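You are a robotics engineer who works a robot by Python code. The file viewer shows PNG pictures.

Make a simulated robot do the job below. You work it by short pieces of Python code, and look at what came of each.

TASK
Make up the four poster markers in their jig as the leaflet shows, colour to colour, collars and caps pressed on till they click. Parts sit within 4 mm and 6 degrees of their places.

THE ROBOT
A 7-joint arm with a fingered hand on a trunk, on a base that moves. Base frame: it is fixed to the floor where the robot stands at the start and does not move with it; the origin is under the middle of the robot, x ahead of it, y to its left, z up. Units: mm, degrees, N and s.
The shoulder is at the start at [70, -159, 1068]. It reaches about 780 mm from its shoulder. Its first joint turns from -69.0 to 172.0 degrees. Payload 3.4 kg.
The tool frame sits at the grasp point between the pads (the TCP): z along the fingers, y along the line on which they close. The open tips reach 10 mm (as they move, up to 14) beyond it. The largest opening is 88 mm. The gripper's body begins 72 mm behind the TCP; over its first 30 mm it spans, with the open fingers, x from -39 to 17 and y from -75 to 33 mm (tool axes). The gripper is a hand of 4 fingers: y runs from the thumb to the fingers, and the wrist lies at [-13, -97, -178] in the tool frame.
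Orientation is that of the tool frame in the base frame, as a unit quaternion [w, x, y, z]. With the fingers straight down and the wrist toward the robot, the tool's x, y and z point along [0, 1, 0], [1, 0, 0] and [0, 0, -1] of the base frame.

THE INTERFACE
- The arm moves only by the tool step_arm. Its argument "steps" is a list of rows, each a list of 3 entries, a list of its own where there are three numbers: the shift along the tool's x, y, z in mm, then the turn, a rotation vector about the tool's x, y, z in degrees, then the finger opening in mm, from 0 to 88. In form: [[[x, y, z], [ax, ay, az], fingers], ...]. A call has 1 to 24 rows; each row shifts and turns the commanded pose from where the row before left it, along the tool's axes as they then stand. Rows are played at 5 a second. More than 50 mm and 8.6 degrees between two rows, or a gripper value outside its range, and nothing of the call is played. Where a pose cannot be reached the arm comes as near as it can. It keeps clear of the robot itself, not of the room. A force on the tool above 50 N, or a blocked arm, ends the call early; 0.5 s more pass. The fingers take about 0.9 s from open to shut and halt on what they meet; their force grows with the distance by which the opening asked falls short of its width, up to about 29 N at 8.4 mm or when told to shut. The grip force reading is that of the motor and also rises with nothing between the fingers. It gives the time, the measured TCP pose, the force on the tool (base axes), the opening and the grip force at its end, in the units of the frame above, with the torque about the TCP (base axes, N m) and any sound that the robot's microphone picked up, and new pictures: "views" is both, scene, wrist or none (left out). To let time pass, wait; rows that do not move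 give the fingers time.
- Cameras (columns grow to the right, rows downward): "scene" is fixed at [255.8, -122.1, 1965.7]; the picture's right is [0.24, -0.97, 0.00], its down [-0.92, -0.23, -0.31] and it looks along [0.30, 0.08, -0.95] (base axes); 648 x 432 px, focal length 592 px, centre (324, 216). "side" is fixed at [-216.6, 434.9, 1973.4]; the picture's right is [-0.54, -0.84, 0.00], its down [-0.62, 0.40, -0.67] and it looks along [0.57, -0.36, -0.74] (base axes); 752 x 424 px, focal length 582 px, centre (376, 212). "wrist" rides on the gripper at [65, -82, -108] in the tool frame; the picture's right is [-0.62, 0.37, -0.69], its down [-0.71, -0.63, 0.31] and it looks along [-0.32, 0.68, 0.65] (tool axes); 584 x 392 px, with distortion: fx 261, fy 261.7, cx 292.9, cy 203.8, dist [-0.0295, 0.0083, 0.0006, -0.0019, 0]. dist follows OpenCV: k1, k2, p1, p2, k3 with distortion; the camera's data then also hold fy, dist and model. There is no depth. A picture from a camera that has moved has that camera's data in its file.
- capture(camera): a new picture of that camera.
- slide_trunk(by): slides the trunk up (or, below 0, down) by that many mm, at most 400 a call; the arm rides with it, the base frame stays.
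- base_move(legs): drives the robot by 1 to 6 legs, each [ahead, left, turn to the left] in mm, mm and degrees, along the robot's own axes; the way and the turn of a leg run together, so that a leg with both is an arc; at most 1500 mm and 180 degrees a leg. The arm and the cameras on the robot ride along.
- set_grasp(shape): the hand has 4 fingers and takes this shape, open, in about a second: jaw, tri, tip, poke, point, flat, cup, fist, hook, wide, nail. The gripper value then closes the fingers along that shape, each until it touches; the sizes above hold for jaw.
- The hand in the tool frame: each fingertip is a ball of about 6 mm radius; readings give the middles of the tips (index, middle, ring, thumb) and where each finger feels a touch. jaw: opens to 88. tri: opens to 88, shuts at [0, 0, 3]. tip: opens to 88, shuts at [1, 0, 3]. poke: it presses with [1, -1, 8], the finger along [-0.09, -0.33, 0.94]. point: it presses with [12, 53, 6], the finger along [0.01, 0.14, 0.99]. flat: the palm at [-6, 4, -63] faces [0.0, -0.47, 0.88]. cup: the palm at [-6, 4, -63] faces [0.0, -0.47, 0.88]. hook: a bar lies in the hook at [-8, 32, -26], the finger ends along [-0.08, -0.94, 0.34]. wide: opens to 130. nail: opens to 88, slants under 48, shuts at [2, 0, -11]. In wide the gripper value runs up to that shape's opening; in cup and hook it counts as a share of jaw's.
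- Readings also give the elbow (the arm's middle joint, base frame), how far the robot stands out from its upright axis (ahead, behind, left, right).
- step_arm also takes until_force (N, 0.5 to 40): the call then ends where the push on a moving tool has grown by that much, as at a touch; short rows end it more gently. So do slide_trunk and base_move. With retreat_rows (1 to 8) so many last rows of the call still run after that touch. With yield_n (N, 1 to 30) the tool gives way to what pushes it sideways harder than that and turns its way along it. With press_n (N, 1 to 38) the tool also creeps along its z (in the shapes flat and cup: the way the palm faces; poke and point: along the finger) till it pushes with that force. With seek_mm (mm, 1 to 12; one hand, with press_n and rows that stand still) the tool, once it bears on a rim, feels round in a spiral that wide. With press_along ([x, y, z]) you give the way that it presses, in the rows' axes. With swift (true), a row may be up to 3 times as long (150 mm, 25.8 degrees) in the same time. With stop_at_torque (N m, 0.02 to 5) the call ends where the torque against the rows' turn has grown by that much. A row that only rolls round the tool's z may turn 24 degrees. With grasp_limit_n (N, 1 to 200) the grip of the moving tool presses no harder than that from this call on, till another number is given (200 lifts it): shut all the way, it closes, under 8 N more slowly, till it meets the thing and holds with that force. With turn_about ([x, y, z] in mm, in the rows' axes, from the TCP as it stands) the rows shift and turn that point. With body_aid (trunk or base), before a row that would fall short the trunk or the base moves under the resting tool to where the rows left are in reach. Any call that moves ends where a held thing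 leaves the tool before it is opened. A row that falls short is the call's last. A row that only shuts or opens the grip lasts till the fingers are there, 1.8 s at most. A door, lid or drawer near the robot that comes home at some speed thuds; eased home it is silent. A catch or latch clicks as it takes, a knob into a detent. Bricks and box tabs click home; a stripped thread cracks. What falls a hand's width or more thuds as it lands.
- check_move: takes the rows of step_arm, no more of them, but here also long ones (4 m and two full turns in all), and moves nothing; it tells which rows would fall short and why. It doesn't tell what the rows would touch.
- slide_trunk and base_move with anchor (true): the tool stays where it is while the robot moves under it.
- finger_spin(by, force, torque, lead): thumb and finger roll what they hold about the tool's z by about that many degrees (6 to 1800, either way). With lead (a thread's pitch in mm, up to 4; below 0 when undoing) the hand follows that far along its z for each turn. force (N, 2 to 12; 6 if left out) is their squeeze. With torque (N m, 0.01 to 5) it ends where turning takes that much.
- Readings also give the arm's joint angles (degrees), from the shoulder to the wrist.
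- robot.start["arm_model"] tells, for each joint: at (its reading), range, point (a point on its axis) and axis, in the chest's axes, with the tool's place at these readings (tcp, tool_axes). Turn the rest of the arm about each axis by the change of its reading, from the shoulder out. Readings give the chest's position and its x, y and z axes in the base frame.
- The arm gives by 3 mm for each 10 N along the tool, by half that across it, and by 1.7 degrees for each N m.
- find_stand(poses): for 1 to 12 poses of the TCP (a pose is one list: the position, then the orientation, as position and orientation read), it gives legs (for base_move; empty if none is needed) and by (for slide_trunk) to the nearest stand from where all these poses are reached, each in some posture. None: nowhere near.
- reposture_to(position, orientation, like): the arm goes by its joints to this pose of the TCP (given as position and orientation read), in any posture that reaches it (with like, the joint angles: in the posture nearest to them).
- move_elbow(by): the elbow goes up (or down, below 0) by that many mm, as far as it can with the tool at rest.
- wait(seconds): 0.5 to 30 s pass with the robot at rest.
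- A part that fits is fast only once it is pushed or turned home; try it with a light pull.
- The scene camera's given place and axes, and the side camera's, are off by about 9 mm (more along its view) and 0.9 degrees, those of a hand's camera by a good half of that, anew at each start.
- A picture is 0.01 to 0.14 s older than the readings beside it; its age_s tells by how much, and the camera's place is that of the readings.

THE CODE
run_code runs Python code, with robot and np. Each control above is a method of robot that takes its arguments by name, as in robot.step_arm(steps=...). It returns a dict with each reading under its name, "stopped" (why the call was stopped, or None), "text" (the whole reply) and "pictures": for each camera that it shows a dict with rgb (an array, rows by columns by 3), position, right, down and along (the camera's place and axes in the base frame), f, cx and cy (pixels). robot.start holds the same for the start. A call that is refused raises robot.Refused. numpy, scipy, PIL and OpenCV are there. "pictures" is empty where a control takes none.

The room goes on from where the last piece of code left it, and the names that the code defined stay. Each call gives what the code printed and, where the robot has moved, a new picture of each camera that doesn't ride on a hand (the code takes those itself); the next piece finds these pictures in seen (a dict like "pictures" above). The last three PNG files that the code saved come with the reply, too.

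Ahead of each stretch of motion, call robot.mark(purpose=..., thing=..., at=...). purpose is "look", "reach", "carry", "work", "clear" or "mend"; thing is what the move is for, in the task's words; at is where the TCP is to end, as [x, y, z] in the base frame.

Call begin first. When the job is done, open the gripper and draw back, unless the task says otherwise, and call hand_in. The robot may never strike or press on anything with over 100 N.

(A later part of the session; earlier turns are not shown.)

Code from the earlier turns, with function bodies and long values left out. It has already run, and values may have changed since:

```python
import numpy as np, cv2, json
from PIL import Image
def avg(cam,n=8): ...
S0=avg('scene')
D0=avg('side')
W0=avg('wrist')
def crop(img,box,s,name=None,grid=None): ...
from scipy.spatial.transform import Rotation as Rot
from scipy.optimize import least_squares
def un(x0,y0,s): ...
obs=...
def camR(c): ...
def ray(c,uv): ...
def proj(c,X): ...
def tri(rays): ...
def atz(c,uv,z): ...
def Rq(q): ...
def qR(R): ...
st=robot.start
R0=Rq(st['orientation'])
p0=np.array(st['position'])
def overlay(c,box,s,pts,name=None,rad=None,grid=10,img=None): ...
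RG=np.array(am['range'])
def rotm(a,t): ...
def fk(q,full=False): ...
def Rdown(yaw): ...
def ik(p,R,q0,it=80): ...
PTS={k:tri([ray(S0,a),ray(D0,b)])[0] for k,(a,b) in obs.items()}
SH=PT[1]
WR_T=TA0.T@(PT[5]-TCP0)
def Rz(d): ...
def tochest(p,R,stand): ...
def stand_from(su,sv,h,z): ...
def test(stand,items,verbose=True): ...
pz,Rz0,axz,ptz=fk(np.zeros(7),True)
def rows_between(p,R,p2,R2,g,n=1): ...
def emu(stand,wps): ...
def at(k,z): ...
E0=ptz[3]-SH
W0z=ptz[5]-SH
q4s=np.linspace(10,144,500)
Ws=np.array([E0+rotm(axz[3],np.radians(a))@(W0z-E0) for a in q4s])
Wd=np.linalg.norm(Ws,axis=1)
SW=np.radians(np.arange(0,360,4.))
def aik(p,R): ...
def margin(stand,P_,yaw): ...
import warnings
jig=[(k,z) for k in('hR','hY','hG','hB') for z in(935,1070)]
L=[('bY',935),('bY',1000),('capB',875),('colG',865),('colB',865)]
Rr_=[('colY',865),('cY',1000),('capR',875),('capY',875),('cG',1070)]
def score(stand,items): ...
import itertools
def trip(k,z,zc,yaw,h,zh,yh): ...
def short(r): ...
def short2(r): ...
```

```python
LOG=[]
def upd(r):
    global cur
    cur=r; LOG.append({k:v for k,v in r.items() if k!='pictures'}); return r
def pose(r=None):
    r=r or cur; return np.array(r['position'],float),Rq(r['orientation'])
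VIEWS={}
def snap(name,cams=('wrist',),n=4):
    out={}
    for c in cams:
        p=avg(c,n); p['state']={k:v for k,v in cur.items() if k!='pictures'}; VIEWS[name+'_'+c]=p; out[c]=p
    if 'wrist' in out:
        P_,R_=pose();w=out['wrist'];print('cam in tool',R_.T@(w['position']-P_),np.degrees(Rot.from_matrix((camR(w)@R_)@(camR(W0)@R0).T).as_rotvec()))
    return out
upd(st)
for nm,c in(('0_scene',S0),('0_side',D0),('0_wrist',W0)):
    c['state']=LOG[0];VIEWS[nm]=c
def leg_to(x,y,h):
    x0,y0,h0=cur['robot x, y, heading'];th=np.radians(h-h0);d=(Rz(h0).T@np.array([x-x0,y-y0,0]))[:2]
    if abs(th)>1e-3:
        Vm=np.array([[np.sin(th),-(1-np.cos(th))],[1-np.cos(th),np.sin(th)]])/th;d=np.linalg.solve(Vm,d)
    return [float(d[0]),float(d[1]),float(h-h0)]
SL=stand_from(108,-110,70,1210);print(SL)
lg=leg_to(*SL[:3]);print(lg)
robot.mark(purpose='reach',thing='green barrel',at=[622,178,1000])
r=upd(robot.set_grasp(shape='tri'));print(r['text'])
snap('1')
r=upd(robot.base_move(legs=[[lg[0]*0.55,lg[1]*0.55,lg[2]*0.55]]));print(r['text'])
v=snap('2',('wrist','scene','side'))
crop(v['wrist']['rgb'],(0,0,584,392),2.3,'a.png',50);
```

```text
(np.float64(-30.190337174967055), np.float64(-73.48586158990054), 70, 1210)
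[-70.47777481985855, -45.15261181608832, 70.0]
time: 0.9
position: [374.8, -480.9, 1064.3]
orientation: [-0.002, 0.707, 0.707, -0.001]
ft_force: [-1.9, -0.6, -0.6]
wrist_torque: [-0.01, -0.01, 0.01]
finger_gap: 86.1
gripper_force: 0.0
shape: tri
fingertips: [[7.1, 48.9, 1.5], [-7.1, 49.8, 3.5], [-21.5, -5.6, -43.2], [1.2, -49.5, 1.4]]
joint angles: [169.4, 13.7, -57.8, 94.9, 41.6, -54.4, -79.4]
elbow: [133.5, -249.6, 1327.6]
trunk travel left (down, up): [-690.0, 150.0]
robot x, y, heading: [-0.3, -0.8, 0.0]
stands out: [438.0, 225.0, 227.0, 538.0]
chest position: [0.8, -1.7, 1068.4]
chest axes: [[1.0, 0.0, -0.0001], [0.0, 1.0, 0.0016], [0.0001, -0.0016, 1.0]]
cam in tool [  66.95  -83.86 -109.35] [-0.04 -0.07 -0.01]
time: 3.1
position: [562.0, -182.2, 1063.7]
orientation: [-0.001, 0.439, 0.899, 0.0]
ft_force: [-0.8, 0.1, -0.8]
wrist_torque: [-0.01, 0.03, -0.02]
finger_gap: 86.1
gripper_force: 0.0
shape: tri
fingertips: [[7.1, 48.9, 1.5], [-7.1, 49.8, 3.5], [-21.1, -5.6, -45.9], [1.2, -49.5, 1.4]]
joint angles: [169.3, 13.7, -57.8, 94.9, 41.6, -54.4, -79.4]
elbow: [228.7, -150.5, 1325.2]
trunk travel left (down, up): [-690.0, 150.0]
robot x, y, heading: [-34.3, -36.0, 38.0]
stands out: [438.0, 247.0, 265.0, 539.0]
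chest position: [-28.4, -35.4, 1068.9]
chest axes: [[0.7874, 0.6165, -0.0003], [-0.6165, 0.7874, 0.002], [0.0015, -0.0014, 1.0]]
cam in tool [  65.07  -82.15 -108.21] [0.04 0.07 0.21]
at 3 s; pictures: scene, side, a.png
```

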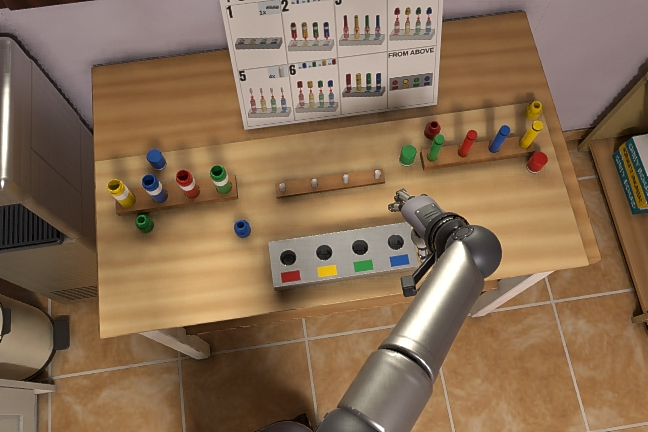

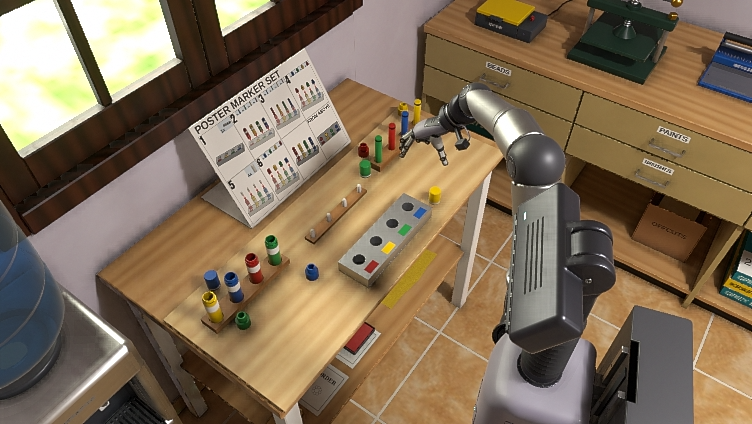

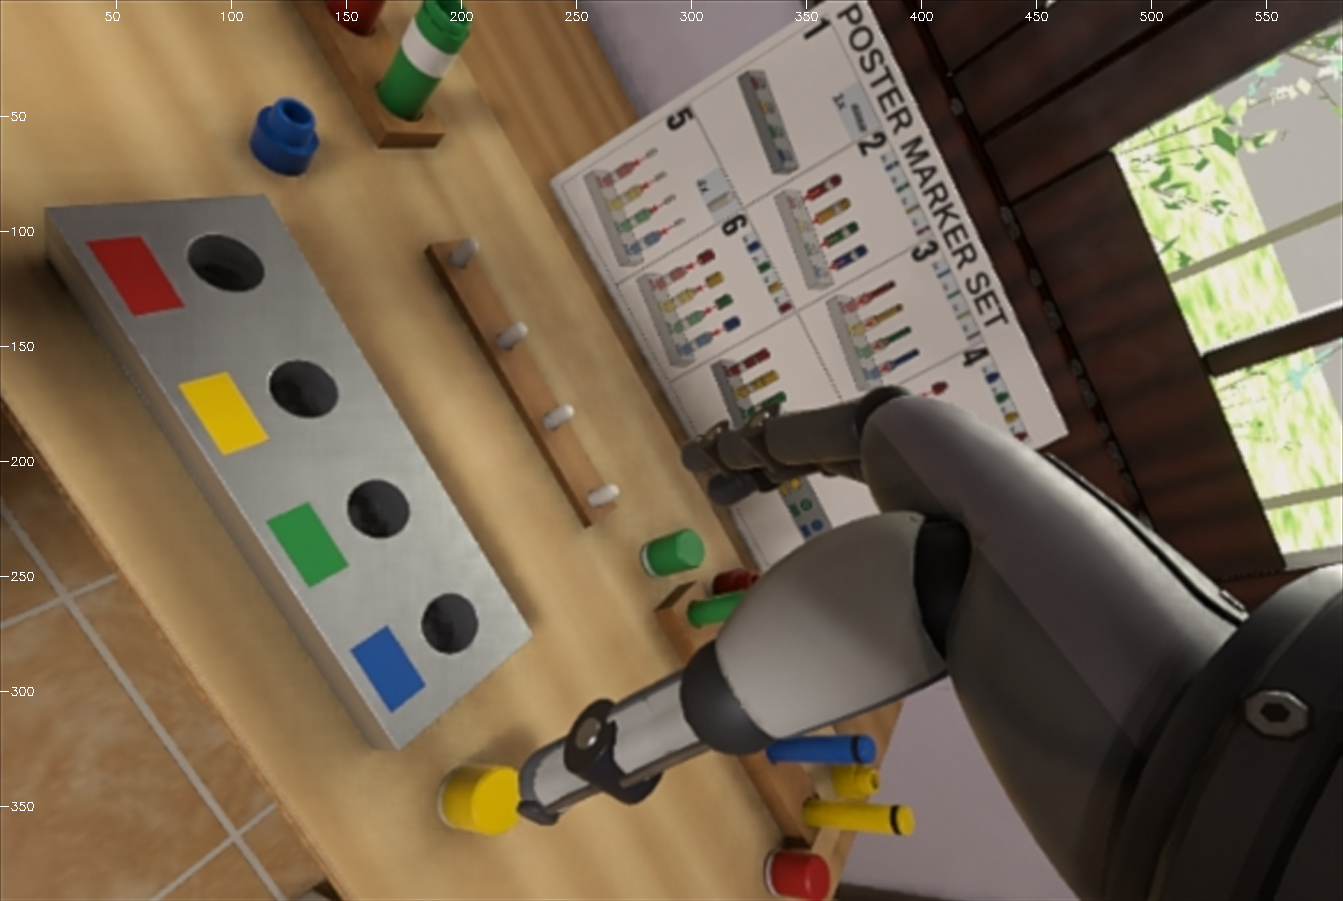

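```python
lg=leg_to(*SL[:3]);print(lg)
r=upd(robot.base_move(legs=[lg]));print(r['text'])
v=snap('3',('wrist','scene','side'))
crop(v['wrist']['rgb'],(0,0,584,392),2.3,'a.png',50);
r=upd(robot.slide_trunk(by=135,anchor=True));print(r['text'])
v=snap('4',('wrist','scene','side'))
crop(v['wrist']['rgb'],(0,0,584,392),2.3,'b.png',50);
```

```text
[-28.277188436685105, -25.69103073831584, 32.0]
time: 5.1
position: [555.4, 110.6, 1063.6]
orientation: [-0.001, 0.178, 0.984, 0.0]
ft_force: [-0.7, -0.7, 0.0]
wrist_torque: [-0.04, -0.03, -0.02]
finger_gap: 86.1
gripper_force: 0.1
shape: tri
fingertips: [[7.1, 48.9, 1.5], [-7.1, 49.8, 3.5], [-21.1, -5.6, -45.9], [1.2, -49.5, 1.4]]
joint angles: [169.4, 13.7, -57.8, 94.9, 41.6, -54.4, -79.4]
elbow: [254.2, -31.0, 1325.6]
trunk travel left (down, up): [-690.0, 150.0]
robot x, y, heading: [-27.2, -72.8, 69.4]
stands out: [438.0, 247.0, 262.0, 538.0]
chest position: [-23.0, -73.3, 1067.2]
chest axes: [[0.3505, 0.9366, 0.0001], [-0.9366, 0.3505, 0.0015], [0.0014, -0.0006, 1.0]]
cam in tool [  66.05  -81.78 -110.04] [ 0.08 -0.01  0.18]
time: 7.7
position: [554.8, 109.4, 1064.3]
orientation: [-0.001, 0.178, 0.984, 0.0]
ft_force: [0.0, 0.1, -0.1]
wrist_torque: [-0.01, 0.01, -0.04]
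finger_gap: 86.1
gripper_force: 0.1
shape: tri
fingertips: [[7.1, 48.9, 1.5], [-7.1, 49.8, 3.5], [-21.1, -5.6, -45.9], [1.2, -49.5, 1.4]]
joint angles: [168.2, 28.9, -52.2, 105.0, 46.9, -33.1, -96.0]
elbow: [315.8, -55.2, 1429.4]
trunk travel left (down, up): [-825.0, 15.0]
robot x, y, heading: [-27.2, -72.8, 69.3]
stands out: [438.0, 247.0, 262.0, 538.0]
chest position: [-23.4, -72.5, 1202.3]
chest axes: [[0.3511, 0.9364, -0.0001], [-0.9364, 0.3511, 0.0018], [0.0017, -0.0006, 1.0]]
cam in tool [  65.95  -80.04 -107.74] [ 0.05 -0.02  0.15]
at 8 s; pictures: scene, side, a.png, b.png
```

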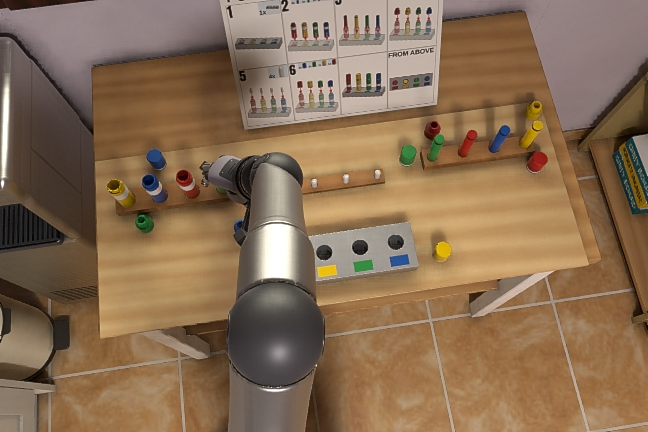

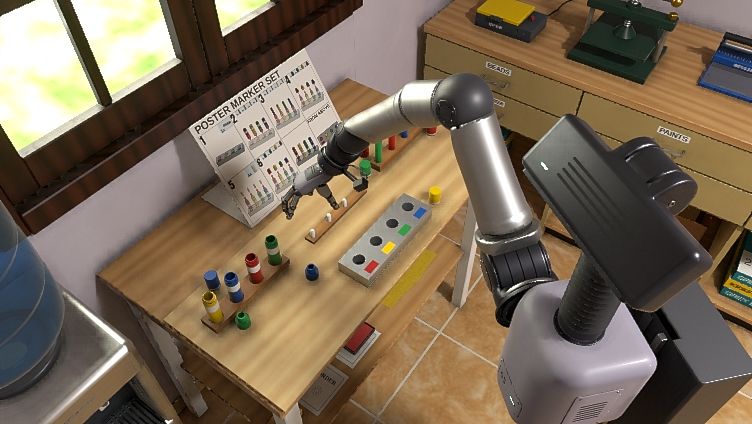

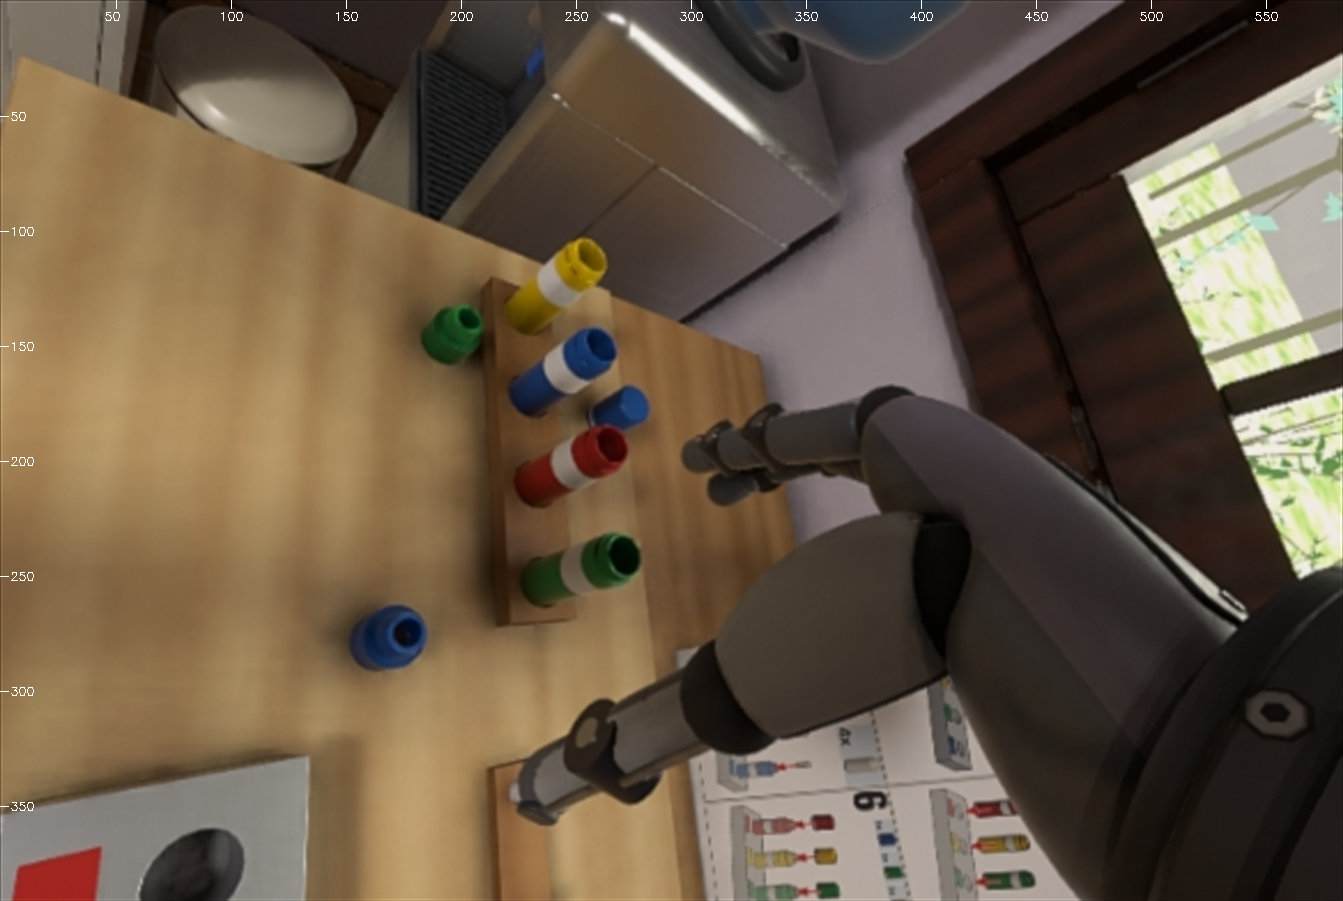

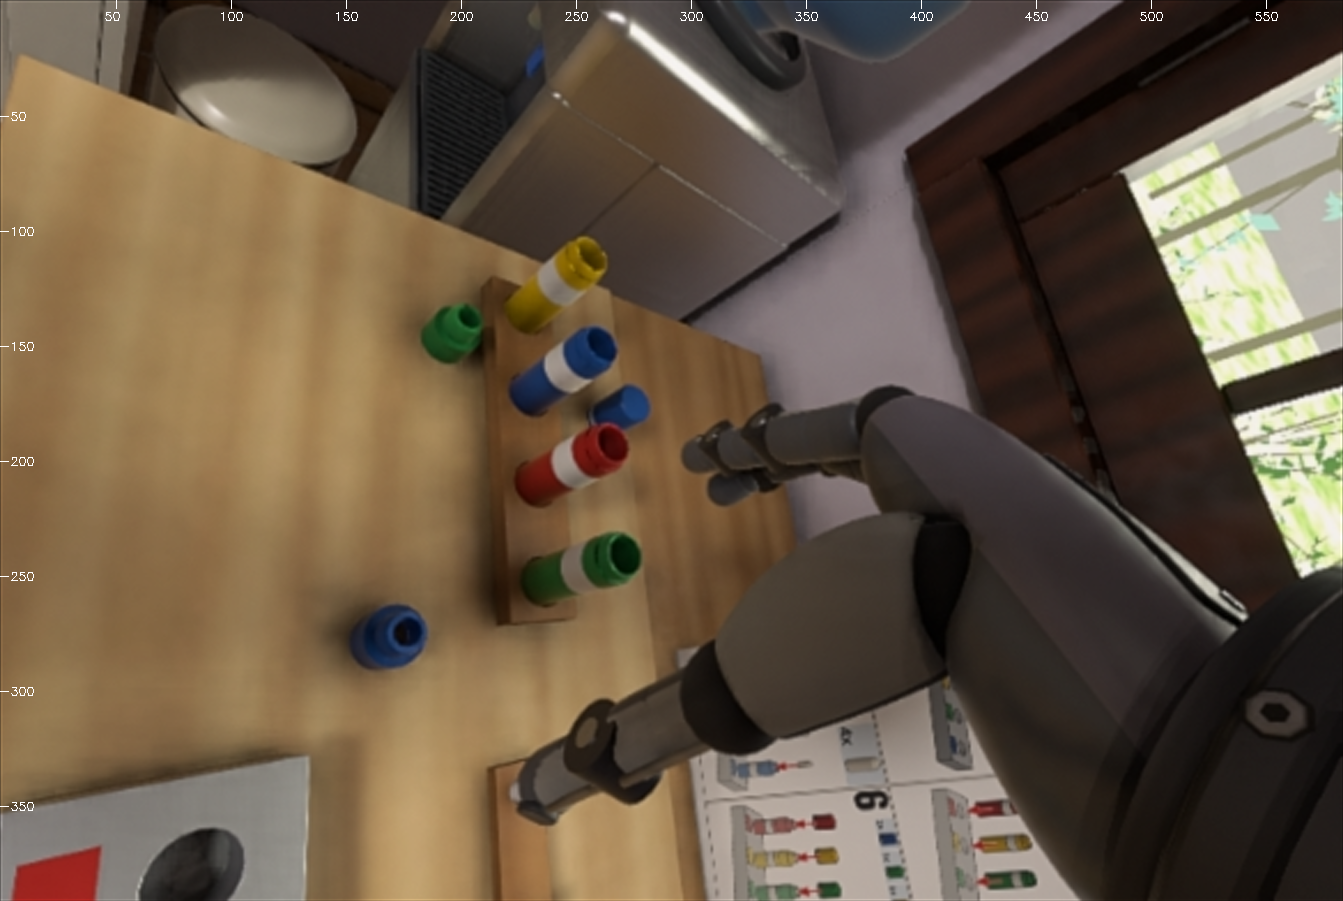

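```python
w0=un(0,0,4);w23=un(0,0,2.3)
OBS=[]
for k,(a,b) in obs.items(): OBS+=[('0_scene',k,a,0.3),('0_side',k,b,0.3)]
for k,uv in dict(cR=(1060,42),cB=(1158,150),cY=(1245,243),capR=(1168,384),capY=(666,231),colY=(1217,305),j3=(478,164),j2=(591,42)).items(): OBS.append(('0_wrist',k,w0(*uv),0.6))
for k,uv in dict(hR=(226,263),hY=(303,389),hG=(379,509),hB=(450,623),j1=(265,194),j2=(532,635),j3=(399,749),j4=(45,208),colB=(294,112),capG=(690,547),cB=(866,748),cY=(904,820),capR=(815,877)).items(): OBS.append(('2_wrist',k,w23(*uv),0.7))
for k,uv in dict(bY=(590,256),bB=(601,346),bR=(613,445),bG=(626,554),colG=(467,318),colB=(407,634),capB=(634,404),j1=(309,757)).items(): OBS.append(('3_wrist',k,w23(*uv),0.7))
CT0=np.array([65.3,-81.8,-108.3]);RT0=camR(VIEWS['2_wrist'])@Rq(VIEWS['2_wrist']['state']['orientation'])
u_,s_,vt_=np.linalg.svd(RT0);RT0=u_@vt_
def orth(M): u,s,vt=np.linalg.svd(M);return u@vt
def mkcam(base,pos,R):
    c={k:base[k] for k in('f','cx','cy','fy','dist','rgb') if k in base};c.update(position=pos,right=R[0],down=R[1],along=R[2]);return c
def rv(x): return Rot.from_rotvec(np.radians(x)).as_matrix()
def cam_of(name,cal,dp=None):
    b=VIEWS[name];t=name.split('_')[-1]
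    if t=='wrist':
        P_,R_=pose(b['state'])
        if dp is not None: P_=P_+dp[:3];R_=rv(dp[3:])@R_
        return mkcam(b,P_+R_@(CT0+cal[12:15]),rv(cal[15:18])@RT0@R_.T)
    o=0 if t=='scene' else 6;b0=S0 if t=='scene' else D0
    return mkcam(b,b0['position']+cal[o:o+3],rv(cal[o+3:o+6])@orth(camR(b0)))
keys=list(PTS);wv=['0_wrist','2_wrist','3_wrist']
TIPO=[((7.1,48.9,1.5),w23(700,456)),((-7.1,49.8,3.5),w23(724,488))]
def res(x):
    cal=x[:18];dps={n:x[18+6*i:24+6*i] for i,n in enumerate(wv)};X=dict(zip(keys,x[18+6*len(wv):].reshape(-1,3)))
    cams={n:cam_of(n,cal,dps.get(n)) for n in set(o[0] for o in OBS)}
    r=[(proj(cams[n],X[k])-uv)/s for n,k,uv,s in OBS]
    r.append(cal/np.array([6,6,6,.6,.6,.6]*2+[3,3,3,.35,.35,.35]))
    for d in dps.values(): r.append(d/np.array([.7,.7,.7,.1,.1,.1]))
    for g in(['bY','bB','bR','bG'],['hR','hY','hG','hB','j1','j2','j3','j4'],['capB','capY','capG','capR'],['colG','colB','colR','colY'],['cG','cR','cB','cY'],['n1','n2','n3','n4']):
        z=np.array([X[k][2] for k in g]);r.append((z-z.mean())/0.2)
    ct=mkcam(W0,CT0+cal[12:15],rv(cal[15:18])@RT0)
    for T,uv in TIPO: r.append((proj(ct,T)-uv)/1.0)
    return np.concatenate(r)
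x0=np.r_[np.zeros(18+6*len(wv)),np.array([PTS[k] for k in keys]).ravel()]
sol=least_squares(res,x0,loss='soft_l1');x=sol.x;CAL=x[:18].copy()
print(sol.cost,CAL.reshape(3,6),x[18:36].reshape(3,6),sep='\n')
PTS=dict(zip(keys,x[36:].reshape(-1,3)))
for k in keys: print(k,PTS[k])
print(res(x)[-4:])
DP={n:x[18+6*i:24+6*i] for i,n in enumerate(wv)}
crop(VIEWS['3_wrist']['rgb'],(140,170,300,300),8,'a.png',10);
crop(VIEWS['2_wrist']['rgb'],(70,20,230,160),8,'b.png',10);
```

```text
23.239267207870334
[[11.52  3.38  2.2  -0.13  0.15 -0.5 ]
 [-0.12 -1.22  4.3   0.42  0.52  0.34]
 [ 1.66 -1.83 -2.31 -0.67 -0.19  0.7 ]]
[[-0.14  0.28  0.3   0.03 -0.06  0.03]
 [ 0.05 -0.29 -0.08 -0.06 -0.    0.04]
 [ 0.01 -0.02 -0.3  -0.01 -0.   -0.04]]
bY [570.24 370.63 926.32]
bB [593.86 310.16 926.29]
bR [619.47 249.96 926.31]
bG [643.65 189.71 926.35]
capB [668.14 341.75 866.09]
colG [533.07 322.89 862.26]
colB [568.6  129.47 862.25]
hR [526.72  22.12 860.53]
hY [553.05 -43.09 860.53]
hG [ 579.67 -108.1   860.52]
hB [ 606.23 -173.24  860.52]
j1 [547.72  68.22 860.52]
j2 [ 653.74 -191.45  860.53]
j3 [ 570.54 -225.49  860.53]
j4 [464.21  33.85 860.49]
n1 [670.55  72.73 858.37]
n2 [695.35  12.47 858.38]
n3 [720.23 -47.83 858.38]
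n4 [ 744.53 -107.57  858.37]
capY [ 612.73 -264.69  866.04]
capG [ 799.21 -160.64  866.09]
capR [ 846.   -421.67  866.06]
colR [ 873.   -199.98  862.25]
colY [ 967.39 -400.84  862.23]
cG [ 806.9  -209.72  932.19]
cR [ 830.84 -269.86  932.2 ]
cB [ 855.66 -330.14  932.18]
cY [ 880.55 -390.44  932.22]
[ 0.3  -0.48 -0.09  0.11]
at 8 s; pictures: a.png, b.png
```

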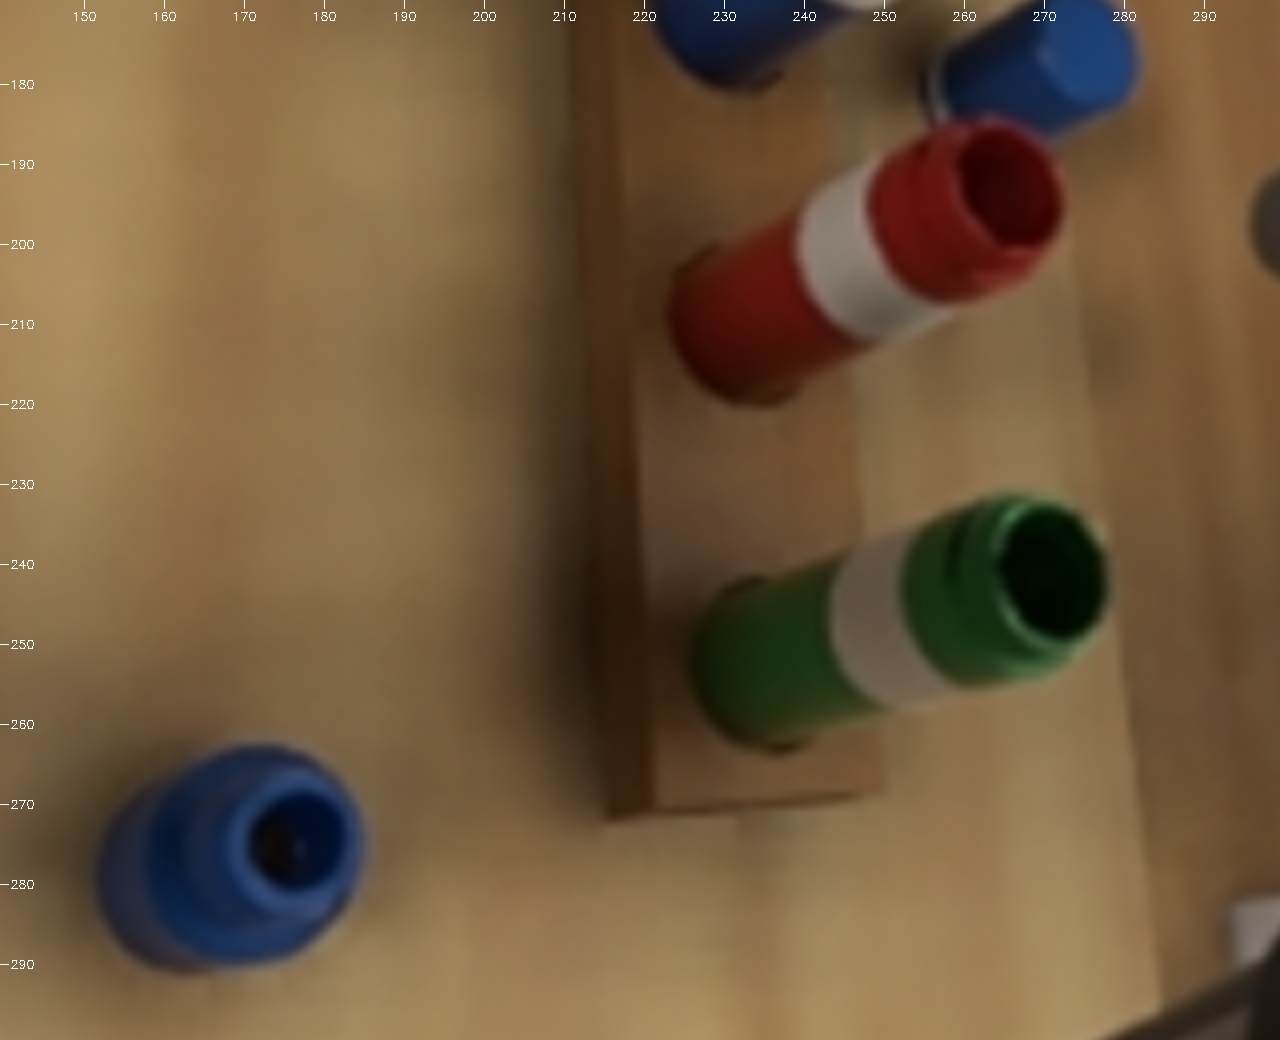

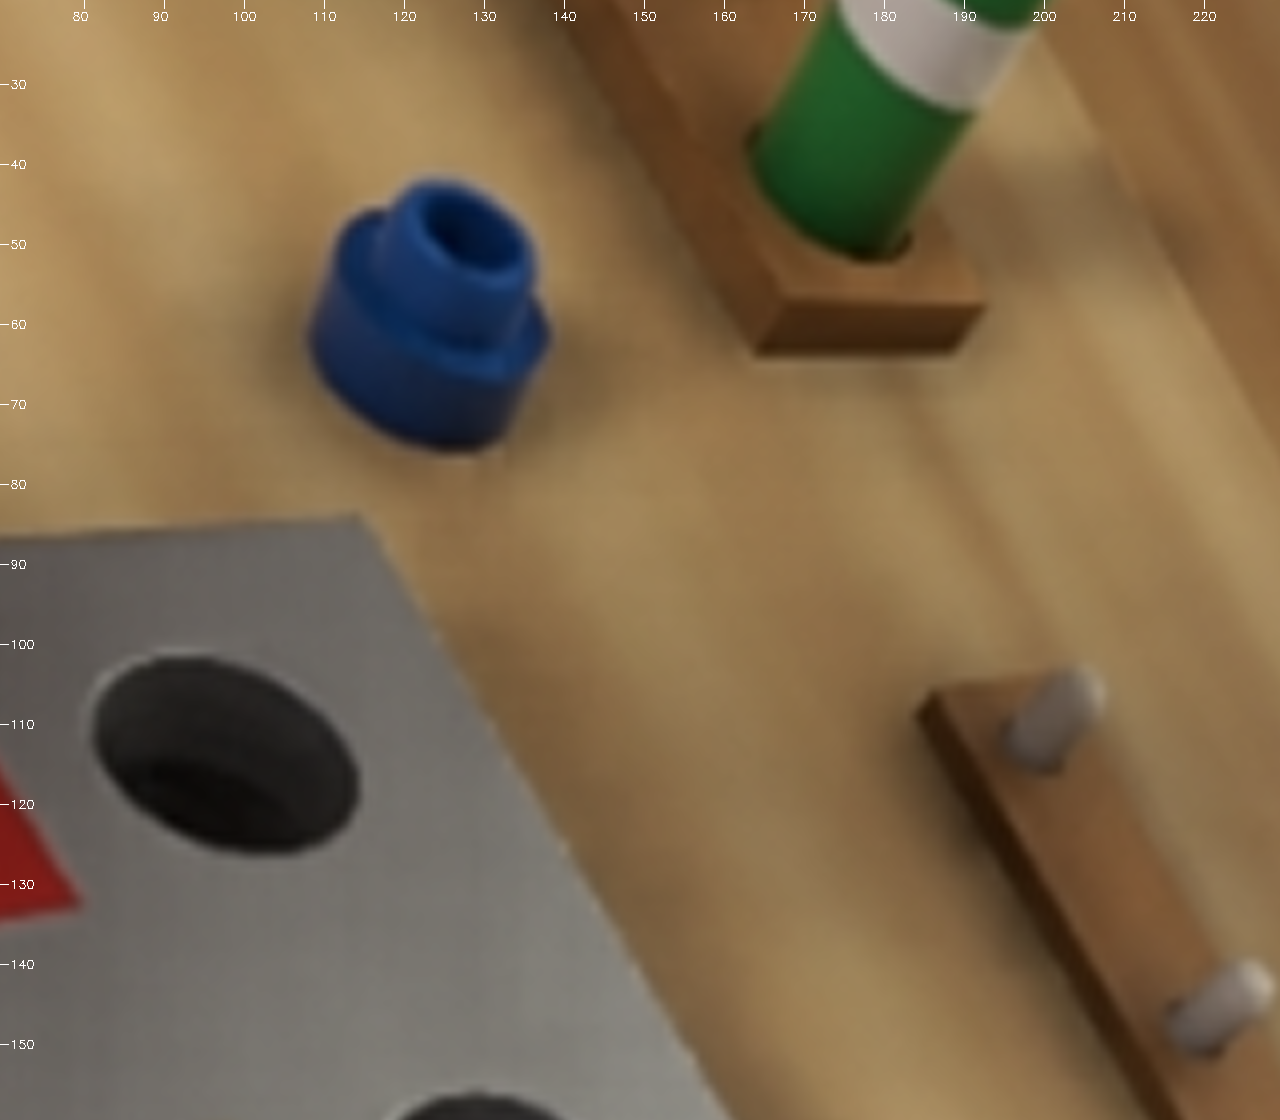

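```python
from scipy.ndimage import map_coordinates, spline_filter
ZA=np.array([0,0,1.])
def basis(ax):
    e1=np.cross([0,1,0],ax);e1/=np.linalg.norm(e1);return e1,np.cross(ax,e1)
def circ(C,r,cam,mode='all',ax=ZA,n=28):
    # angles measured from the direction toward the camera
    v=cam['position']-C;v=v-ax*(v@ax);D=np.linalg.norm(v);e1=v/D;e2=np.cross(ax,e1)
    lim=np.arccos(min(r/D,0.99))
    t={'all':np.linspace(-np.pi,np.pi,n,endpoint=False),'near':np.linspace(-lim*.88,lim*.88,n//2),'far':np.linspace(lim*1.1,2*np.pi-lim*1.1,n//2),'mid':np.linspace(-lim*.5,lim*.5,n//3)}[mode]
    rad=np.outer(np.cos(t),e1)+np.outer(np.sin(t),e2);tan=-np.outer(np.sin(t),e1)+np.outer(np.cos(t),e2)
    return C+r*rad,tan
def sil(C,r,h0,h1,cam,ax=ZA,n=8,side=(1,-1)):
    v=cam['position']-C;v=v-ax*(v@ax);D=np.linalg.norm(v);e1=v/D;e2=np.cross(ax,e1);lim=np.arccos(min(r/D,0.99))
    hs=np.linspace(h0,h1,n)
    X=np.concatenate([C+r*(np.cos(lim)*e1+s*np.sin(lim)*e2)+np.outer(hs,ax) for s in side])
    return X,np.tile(ax,(len(X),1))
def seg(A,B,n=8,m=0.12):
    t=np.linspace(m,1-m,n);return A+np.outer(t,B-A),np.tile((B-A)/np.linalg.norm(B-A),(n,1))
_SP={}
def spl(rgb):
    k=id(rgb)
    if k not in _SP:_SP[k]=([spline_filter(rgb[...,c].astype(float),3) for c in range(3)],rgb)
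    return _SP[k][0]
def samp(rgb,uv):
    return np.stack([map_coordinates(s,[uv[...,1],uv[...,0]],order=3,prefilter=False,mode='nearest') for s in spl(rgb)],-1)
def hue(c):
    h=cv2.cvtColor(np.clip(c,0,255).astype(np.float32).reshape(-1,1,3)/255,cv2.COLOR_RGB2HSV).reshape(c.shape);return h
def iscol(c,col):
    h=hue(c);H,S_,V_=h[...,0],h[...,1],h[...,2]
    if col=='R':return((H<14)|(H>340))&(S_>.55)
    if col=='G':return(H>85)&(H<165)&(S_>.35)
    if col=='B':return(H>195)&(H<250)&(S_>.3)
    if col=='Y':return(H>42)&(H<62)&(S_>.72)
    if col=='W':return(S_<.27)&(V_>.25)
    if col=='K':return(V_<.3)&(S_<.4)
    return np.ones(H.shape,bool)
def findedges(cam,X,T,col,w=2.5,thr=6):
    uv=proj(cam,X);t=proj(cam,X+T*0.1)-uv;t/=np.linalg.norm(t,axis=1)[:,None]+1e-12;nrm=np.c_[-t[:,1],t[:,0]]
    s=np.arange(-w-0.5,w+0.51,0.125)
    c=np.mean([samp(cam['rgb'],uv[:,None]+s[None,:,None]*nrm[:,None]+o*t[:,None]) for o in(-.6,0,.6)],0)
    g=np.linalg.norm(c[:,8:]-c[:,:-8],axis=2);sm=s[4:-4]
    i=np.argmax(g*np.exp(-0.5*(sm/(w*1.1))**2),1)
    for _ in range(8):
        a=np.arange(len(i));up=np.minimum(i+1,len(sm)-1);dn=np.maximum(i-1,0);i=np.where(g[a,up]>g[a,i],up,np.where(g[a,dn]>g[a,i],dn,i))
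    e=uv+sm[i][:,None]*nrm;H,W=cam['rgb'].shape[:2]
    ok=(i>0)&(i<len(sm)-1)&(g[np.arange(len(i)),i]>thr)&(e[:,0]>3)&(e[:,0]<W-4)&(e[:,1]>3)&(e[:,1]<H-4)&(((X-cam['position'])@cam['along'])>20)
    nn=(X-cam['position'])@camR(cam).T;ok&=np.hypot(nn[:,0],nn[:,1])<1.6*nn[:,2]
    if col: ok&=iscol(samp(cam['rgb'],e+1.3*nrm),col)|iscol(samp(cam['rgb'],e-1.3*nrm),col)
    return e,nrm,ok
G=dict(T=831.,jx=566.4,jy=-75.6,jyaw=22.2,jz=860.5,jr=15.3,jsp=70.,jb=36.8,jf=53.5,jl=140.,lu0=26.,lu1=46.,lw=18.,
 b_top=926.3,b_r=14.,b_ri=9.5,b_w0=36.,b_w1=19.,b_rn=12.,b_hn=8.,
 col_top=862.2,col_r=15.,col_hs=14.,col_rn=10.,col_ri=6.,col_h=31.,cap_top=866.,cap_r=14.5,cap_h=32.,c_top=932.,c_r=8.5,c_k=3.,n_top=858.4,n_r=4.7)
for k in PTS:
    if k[0] not in 'hj': G[k+'x'],G[k+'y']=PTS[k][:2]
def jigp(G,du,dv,z=None):
    a=np.radians(G['jyaw']);return np.array([G['jx']+du*np.cos(a)-dv*np.sin(a),G['jy']+du*np.sin(a)+dv*np.cos(a),G['jz'] if z is None else z])
HV=dict(R=1.5,Y=.5,G=-.5,B=-1.5)
def hole(G,c,z=None): return jigp(G,0,HV[c]*G['jsp'],z)
def m_barrel(G,C,c,cam,ax=ZA,lo=72):  # C = top centre
    return [(circ(C,G['b_ri'],cam,'near',ax),c),(sil(C,G['b_r'],-lo,-G['b_w0']-3,cam,ax),c),(sil(C,G['b_r'],-G['b_w0']+3,-G['b_w1']-3,cam,ax,4),'W'),
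      (circ(C-ax*G['b_w0'],G['b_r'],cam,'near',ax),c),(circ(C-ax*G['b_w1'],G['b_r'],cam,'near',ax),c),(circ(C,G['b_rn'],cam,'far',ax),c)]
def m_collar(G,C,c,cam,ax=ZA):
    return [(circ(C,G['col_ri'],cam,'all',ax,16),c),(sil(C,G['col_r'],-G['col_h']+2,-G['col_hs']-2,cam,ax,5),c),(circ(C-ax*G['col_h'],G['col_r'],cam,'near',ax),c)]
def m_cap(G,C,c,cam,ax=ZA):
    return [(circ(C,G['cap_r'],cam,'all',ax),c),(sil(C,G['cap_r'],-G['cap_h']+3,-3,cam,ax,6),c),(circ(C-ax*G['cap_h'],G['cap_r'],cam,'near',ax),c)]
def m_cart(G,C,c,cam,ax=ZA,lo=75):
    return [(circ(C,G['c_r'],cam,'far',ax,16),c),(sil(C,G['c_r'],-lo,-9,cam,ax,10),c)]
def m_nib(G,C,c,cam,ax=ZA):
    return [(sil(C,G['n_r'],-17,-6,cam,ax,5),'W')]
def m_jig(G,cam,holes='RYGB'):
    out=[(circ(hole(G,c),G['jr'],cam),'K') for c in holes]
    cs=[jigp(G,G['jb'],G['jl']),jigp(G,G['jb'],-G['jl']),jigp(G,-G['jf'],-G['jl']),jigp(G,-G['jf'],G['jl'])]
    out+=[(seg(cs[i],cs[(i+1)%4],20 if i%2==0 else 8,0.05),'W') for i in range(4)]
    for c in 'RYGB':
        v=HV[c]*G['jsp'];q=[jigp(G,-G['lu0'],v+G['lw']),jigp(G,-G['lu0'],v-G['lw']),jigp(G,-G['lu1'],v-G['lw']),jigp(G,-G['lu1'],v+G['lw'])]
        out+=[(seg(q[i],q[(i+1)%4],5 if i%2==0 else 3,0.2),c) for i in range(4)]
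    return out
def top(G,k):
    t=k[:-1];return np.array([G[k+'x'],G[k+'y'],G[t+'_top']])
MF=dict(b=m_barrel,col=m_collar,cap=m_cap,c=m_cart,n=m_nib)
def model(G,cam,names):
    out=[]
    for k in names:
        if k.startswith('jig'): out+=m_jig(G,cam,k[4:] if len(k)>3 else 'RYGB')
        else: out+=MF[k[:-1]](G,top(G,k),k[-1],cam)
    return out
def draw(cam,prims,box,s,name=None,edges=True,grid=10):
    im=crop(cam['rgb'],box,s,None,grid).copy();f=lambda uv:(int(((uv[0]-box[0]+.5)*s-.5)*16),int(((uv[1]-box[1]+.5)*s-.5)*16))
    for (X,T),col in prims:
        for uv in proj(cam,X):
            if abs(uv).max()<3000: cv2.circle(im,f(uv),24,(0,255,255),-1,cv2.LINE_AA,4)
        if edges:
            e,n_,ok=findedges(cam,X,T,col,1.5)
            for uv in e[ok]: cv2.circle(im,f(uv),16,(255,0,255),-1,cv2.LINE_AA,4)
    if name: Image.fromarray(im).save(name)
    return im
ALL=[k for k in PTS if k[0] not in 'hj']+['jig']
c3=cam_of('3_wrist',CAL,DP['3_wrist']);c2=cam_of('2_wrist',CAL,DP['2_wrist'])
draw(c3,model(G,c3,ALL),(140,170,300,300),8,'a.png',False);
draw(c2,model(G,c2,ALL),(20,20,260,200),5.5,'b.png',False);
draw(c2,model(G,c2,ALL),(170,200,410,392),5.5,'c.png',False);
```

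```text
at 8 s; pictures: a.png, b.png, c.png
```

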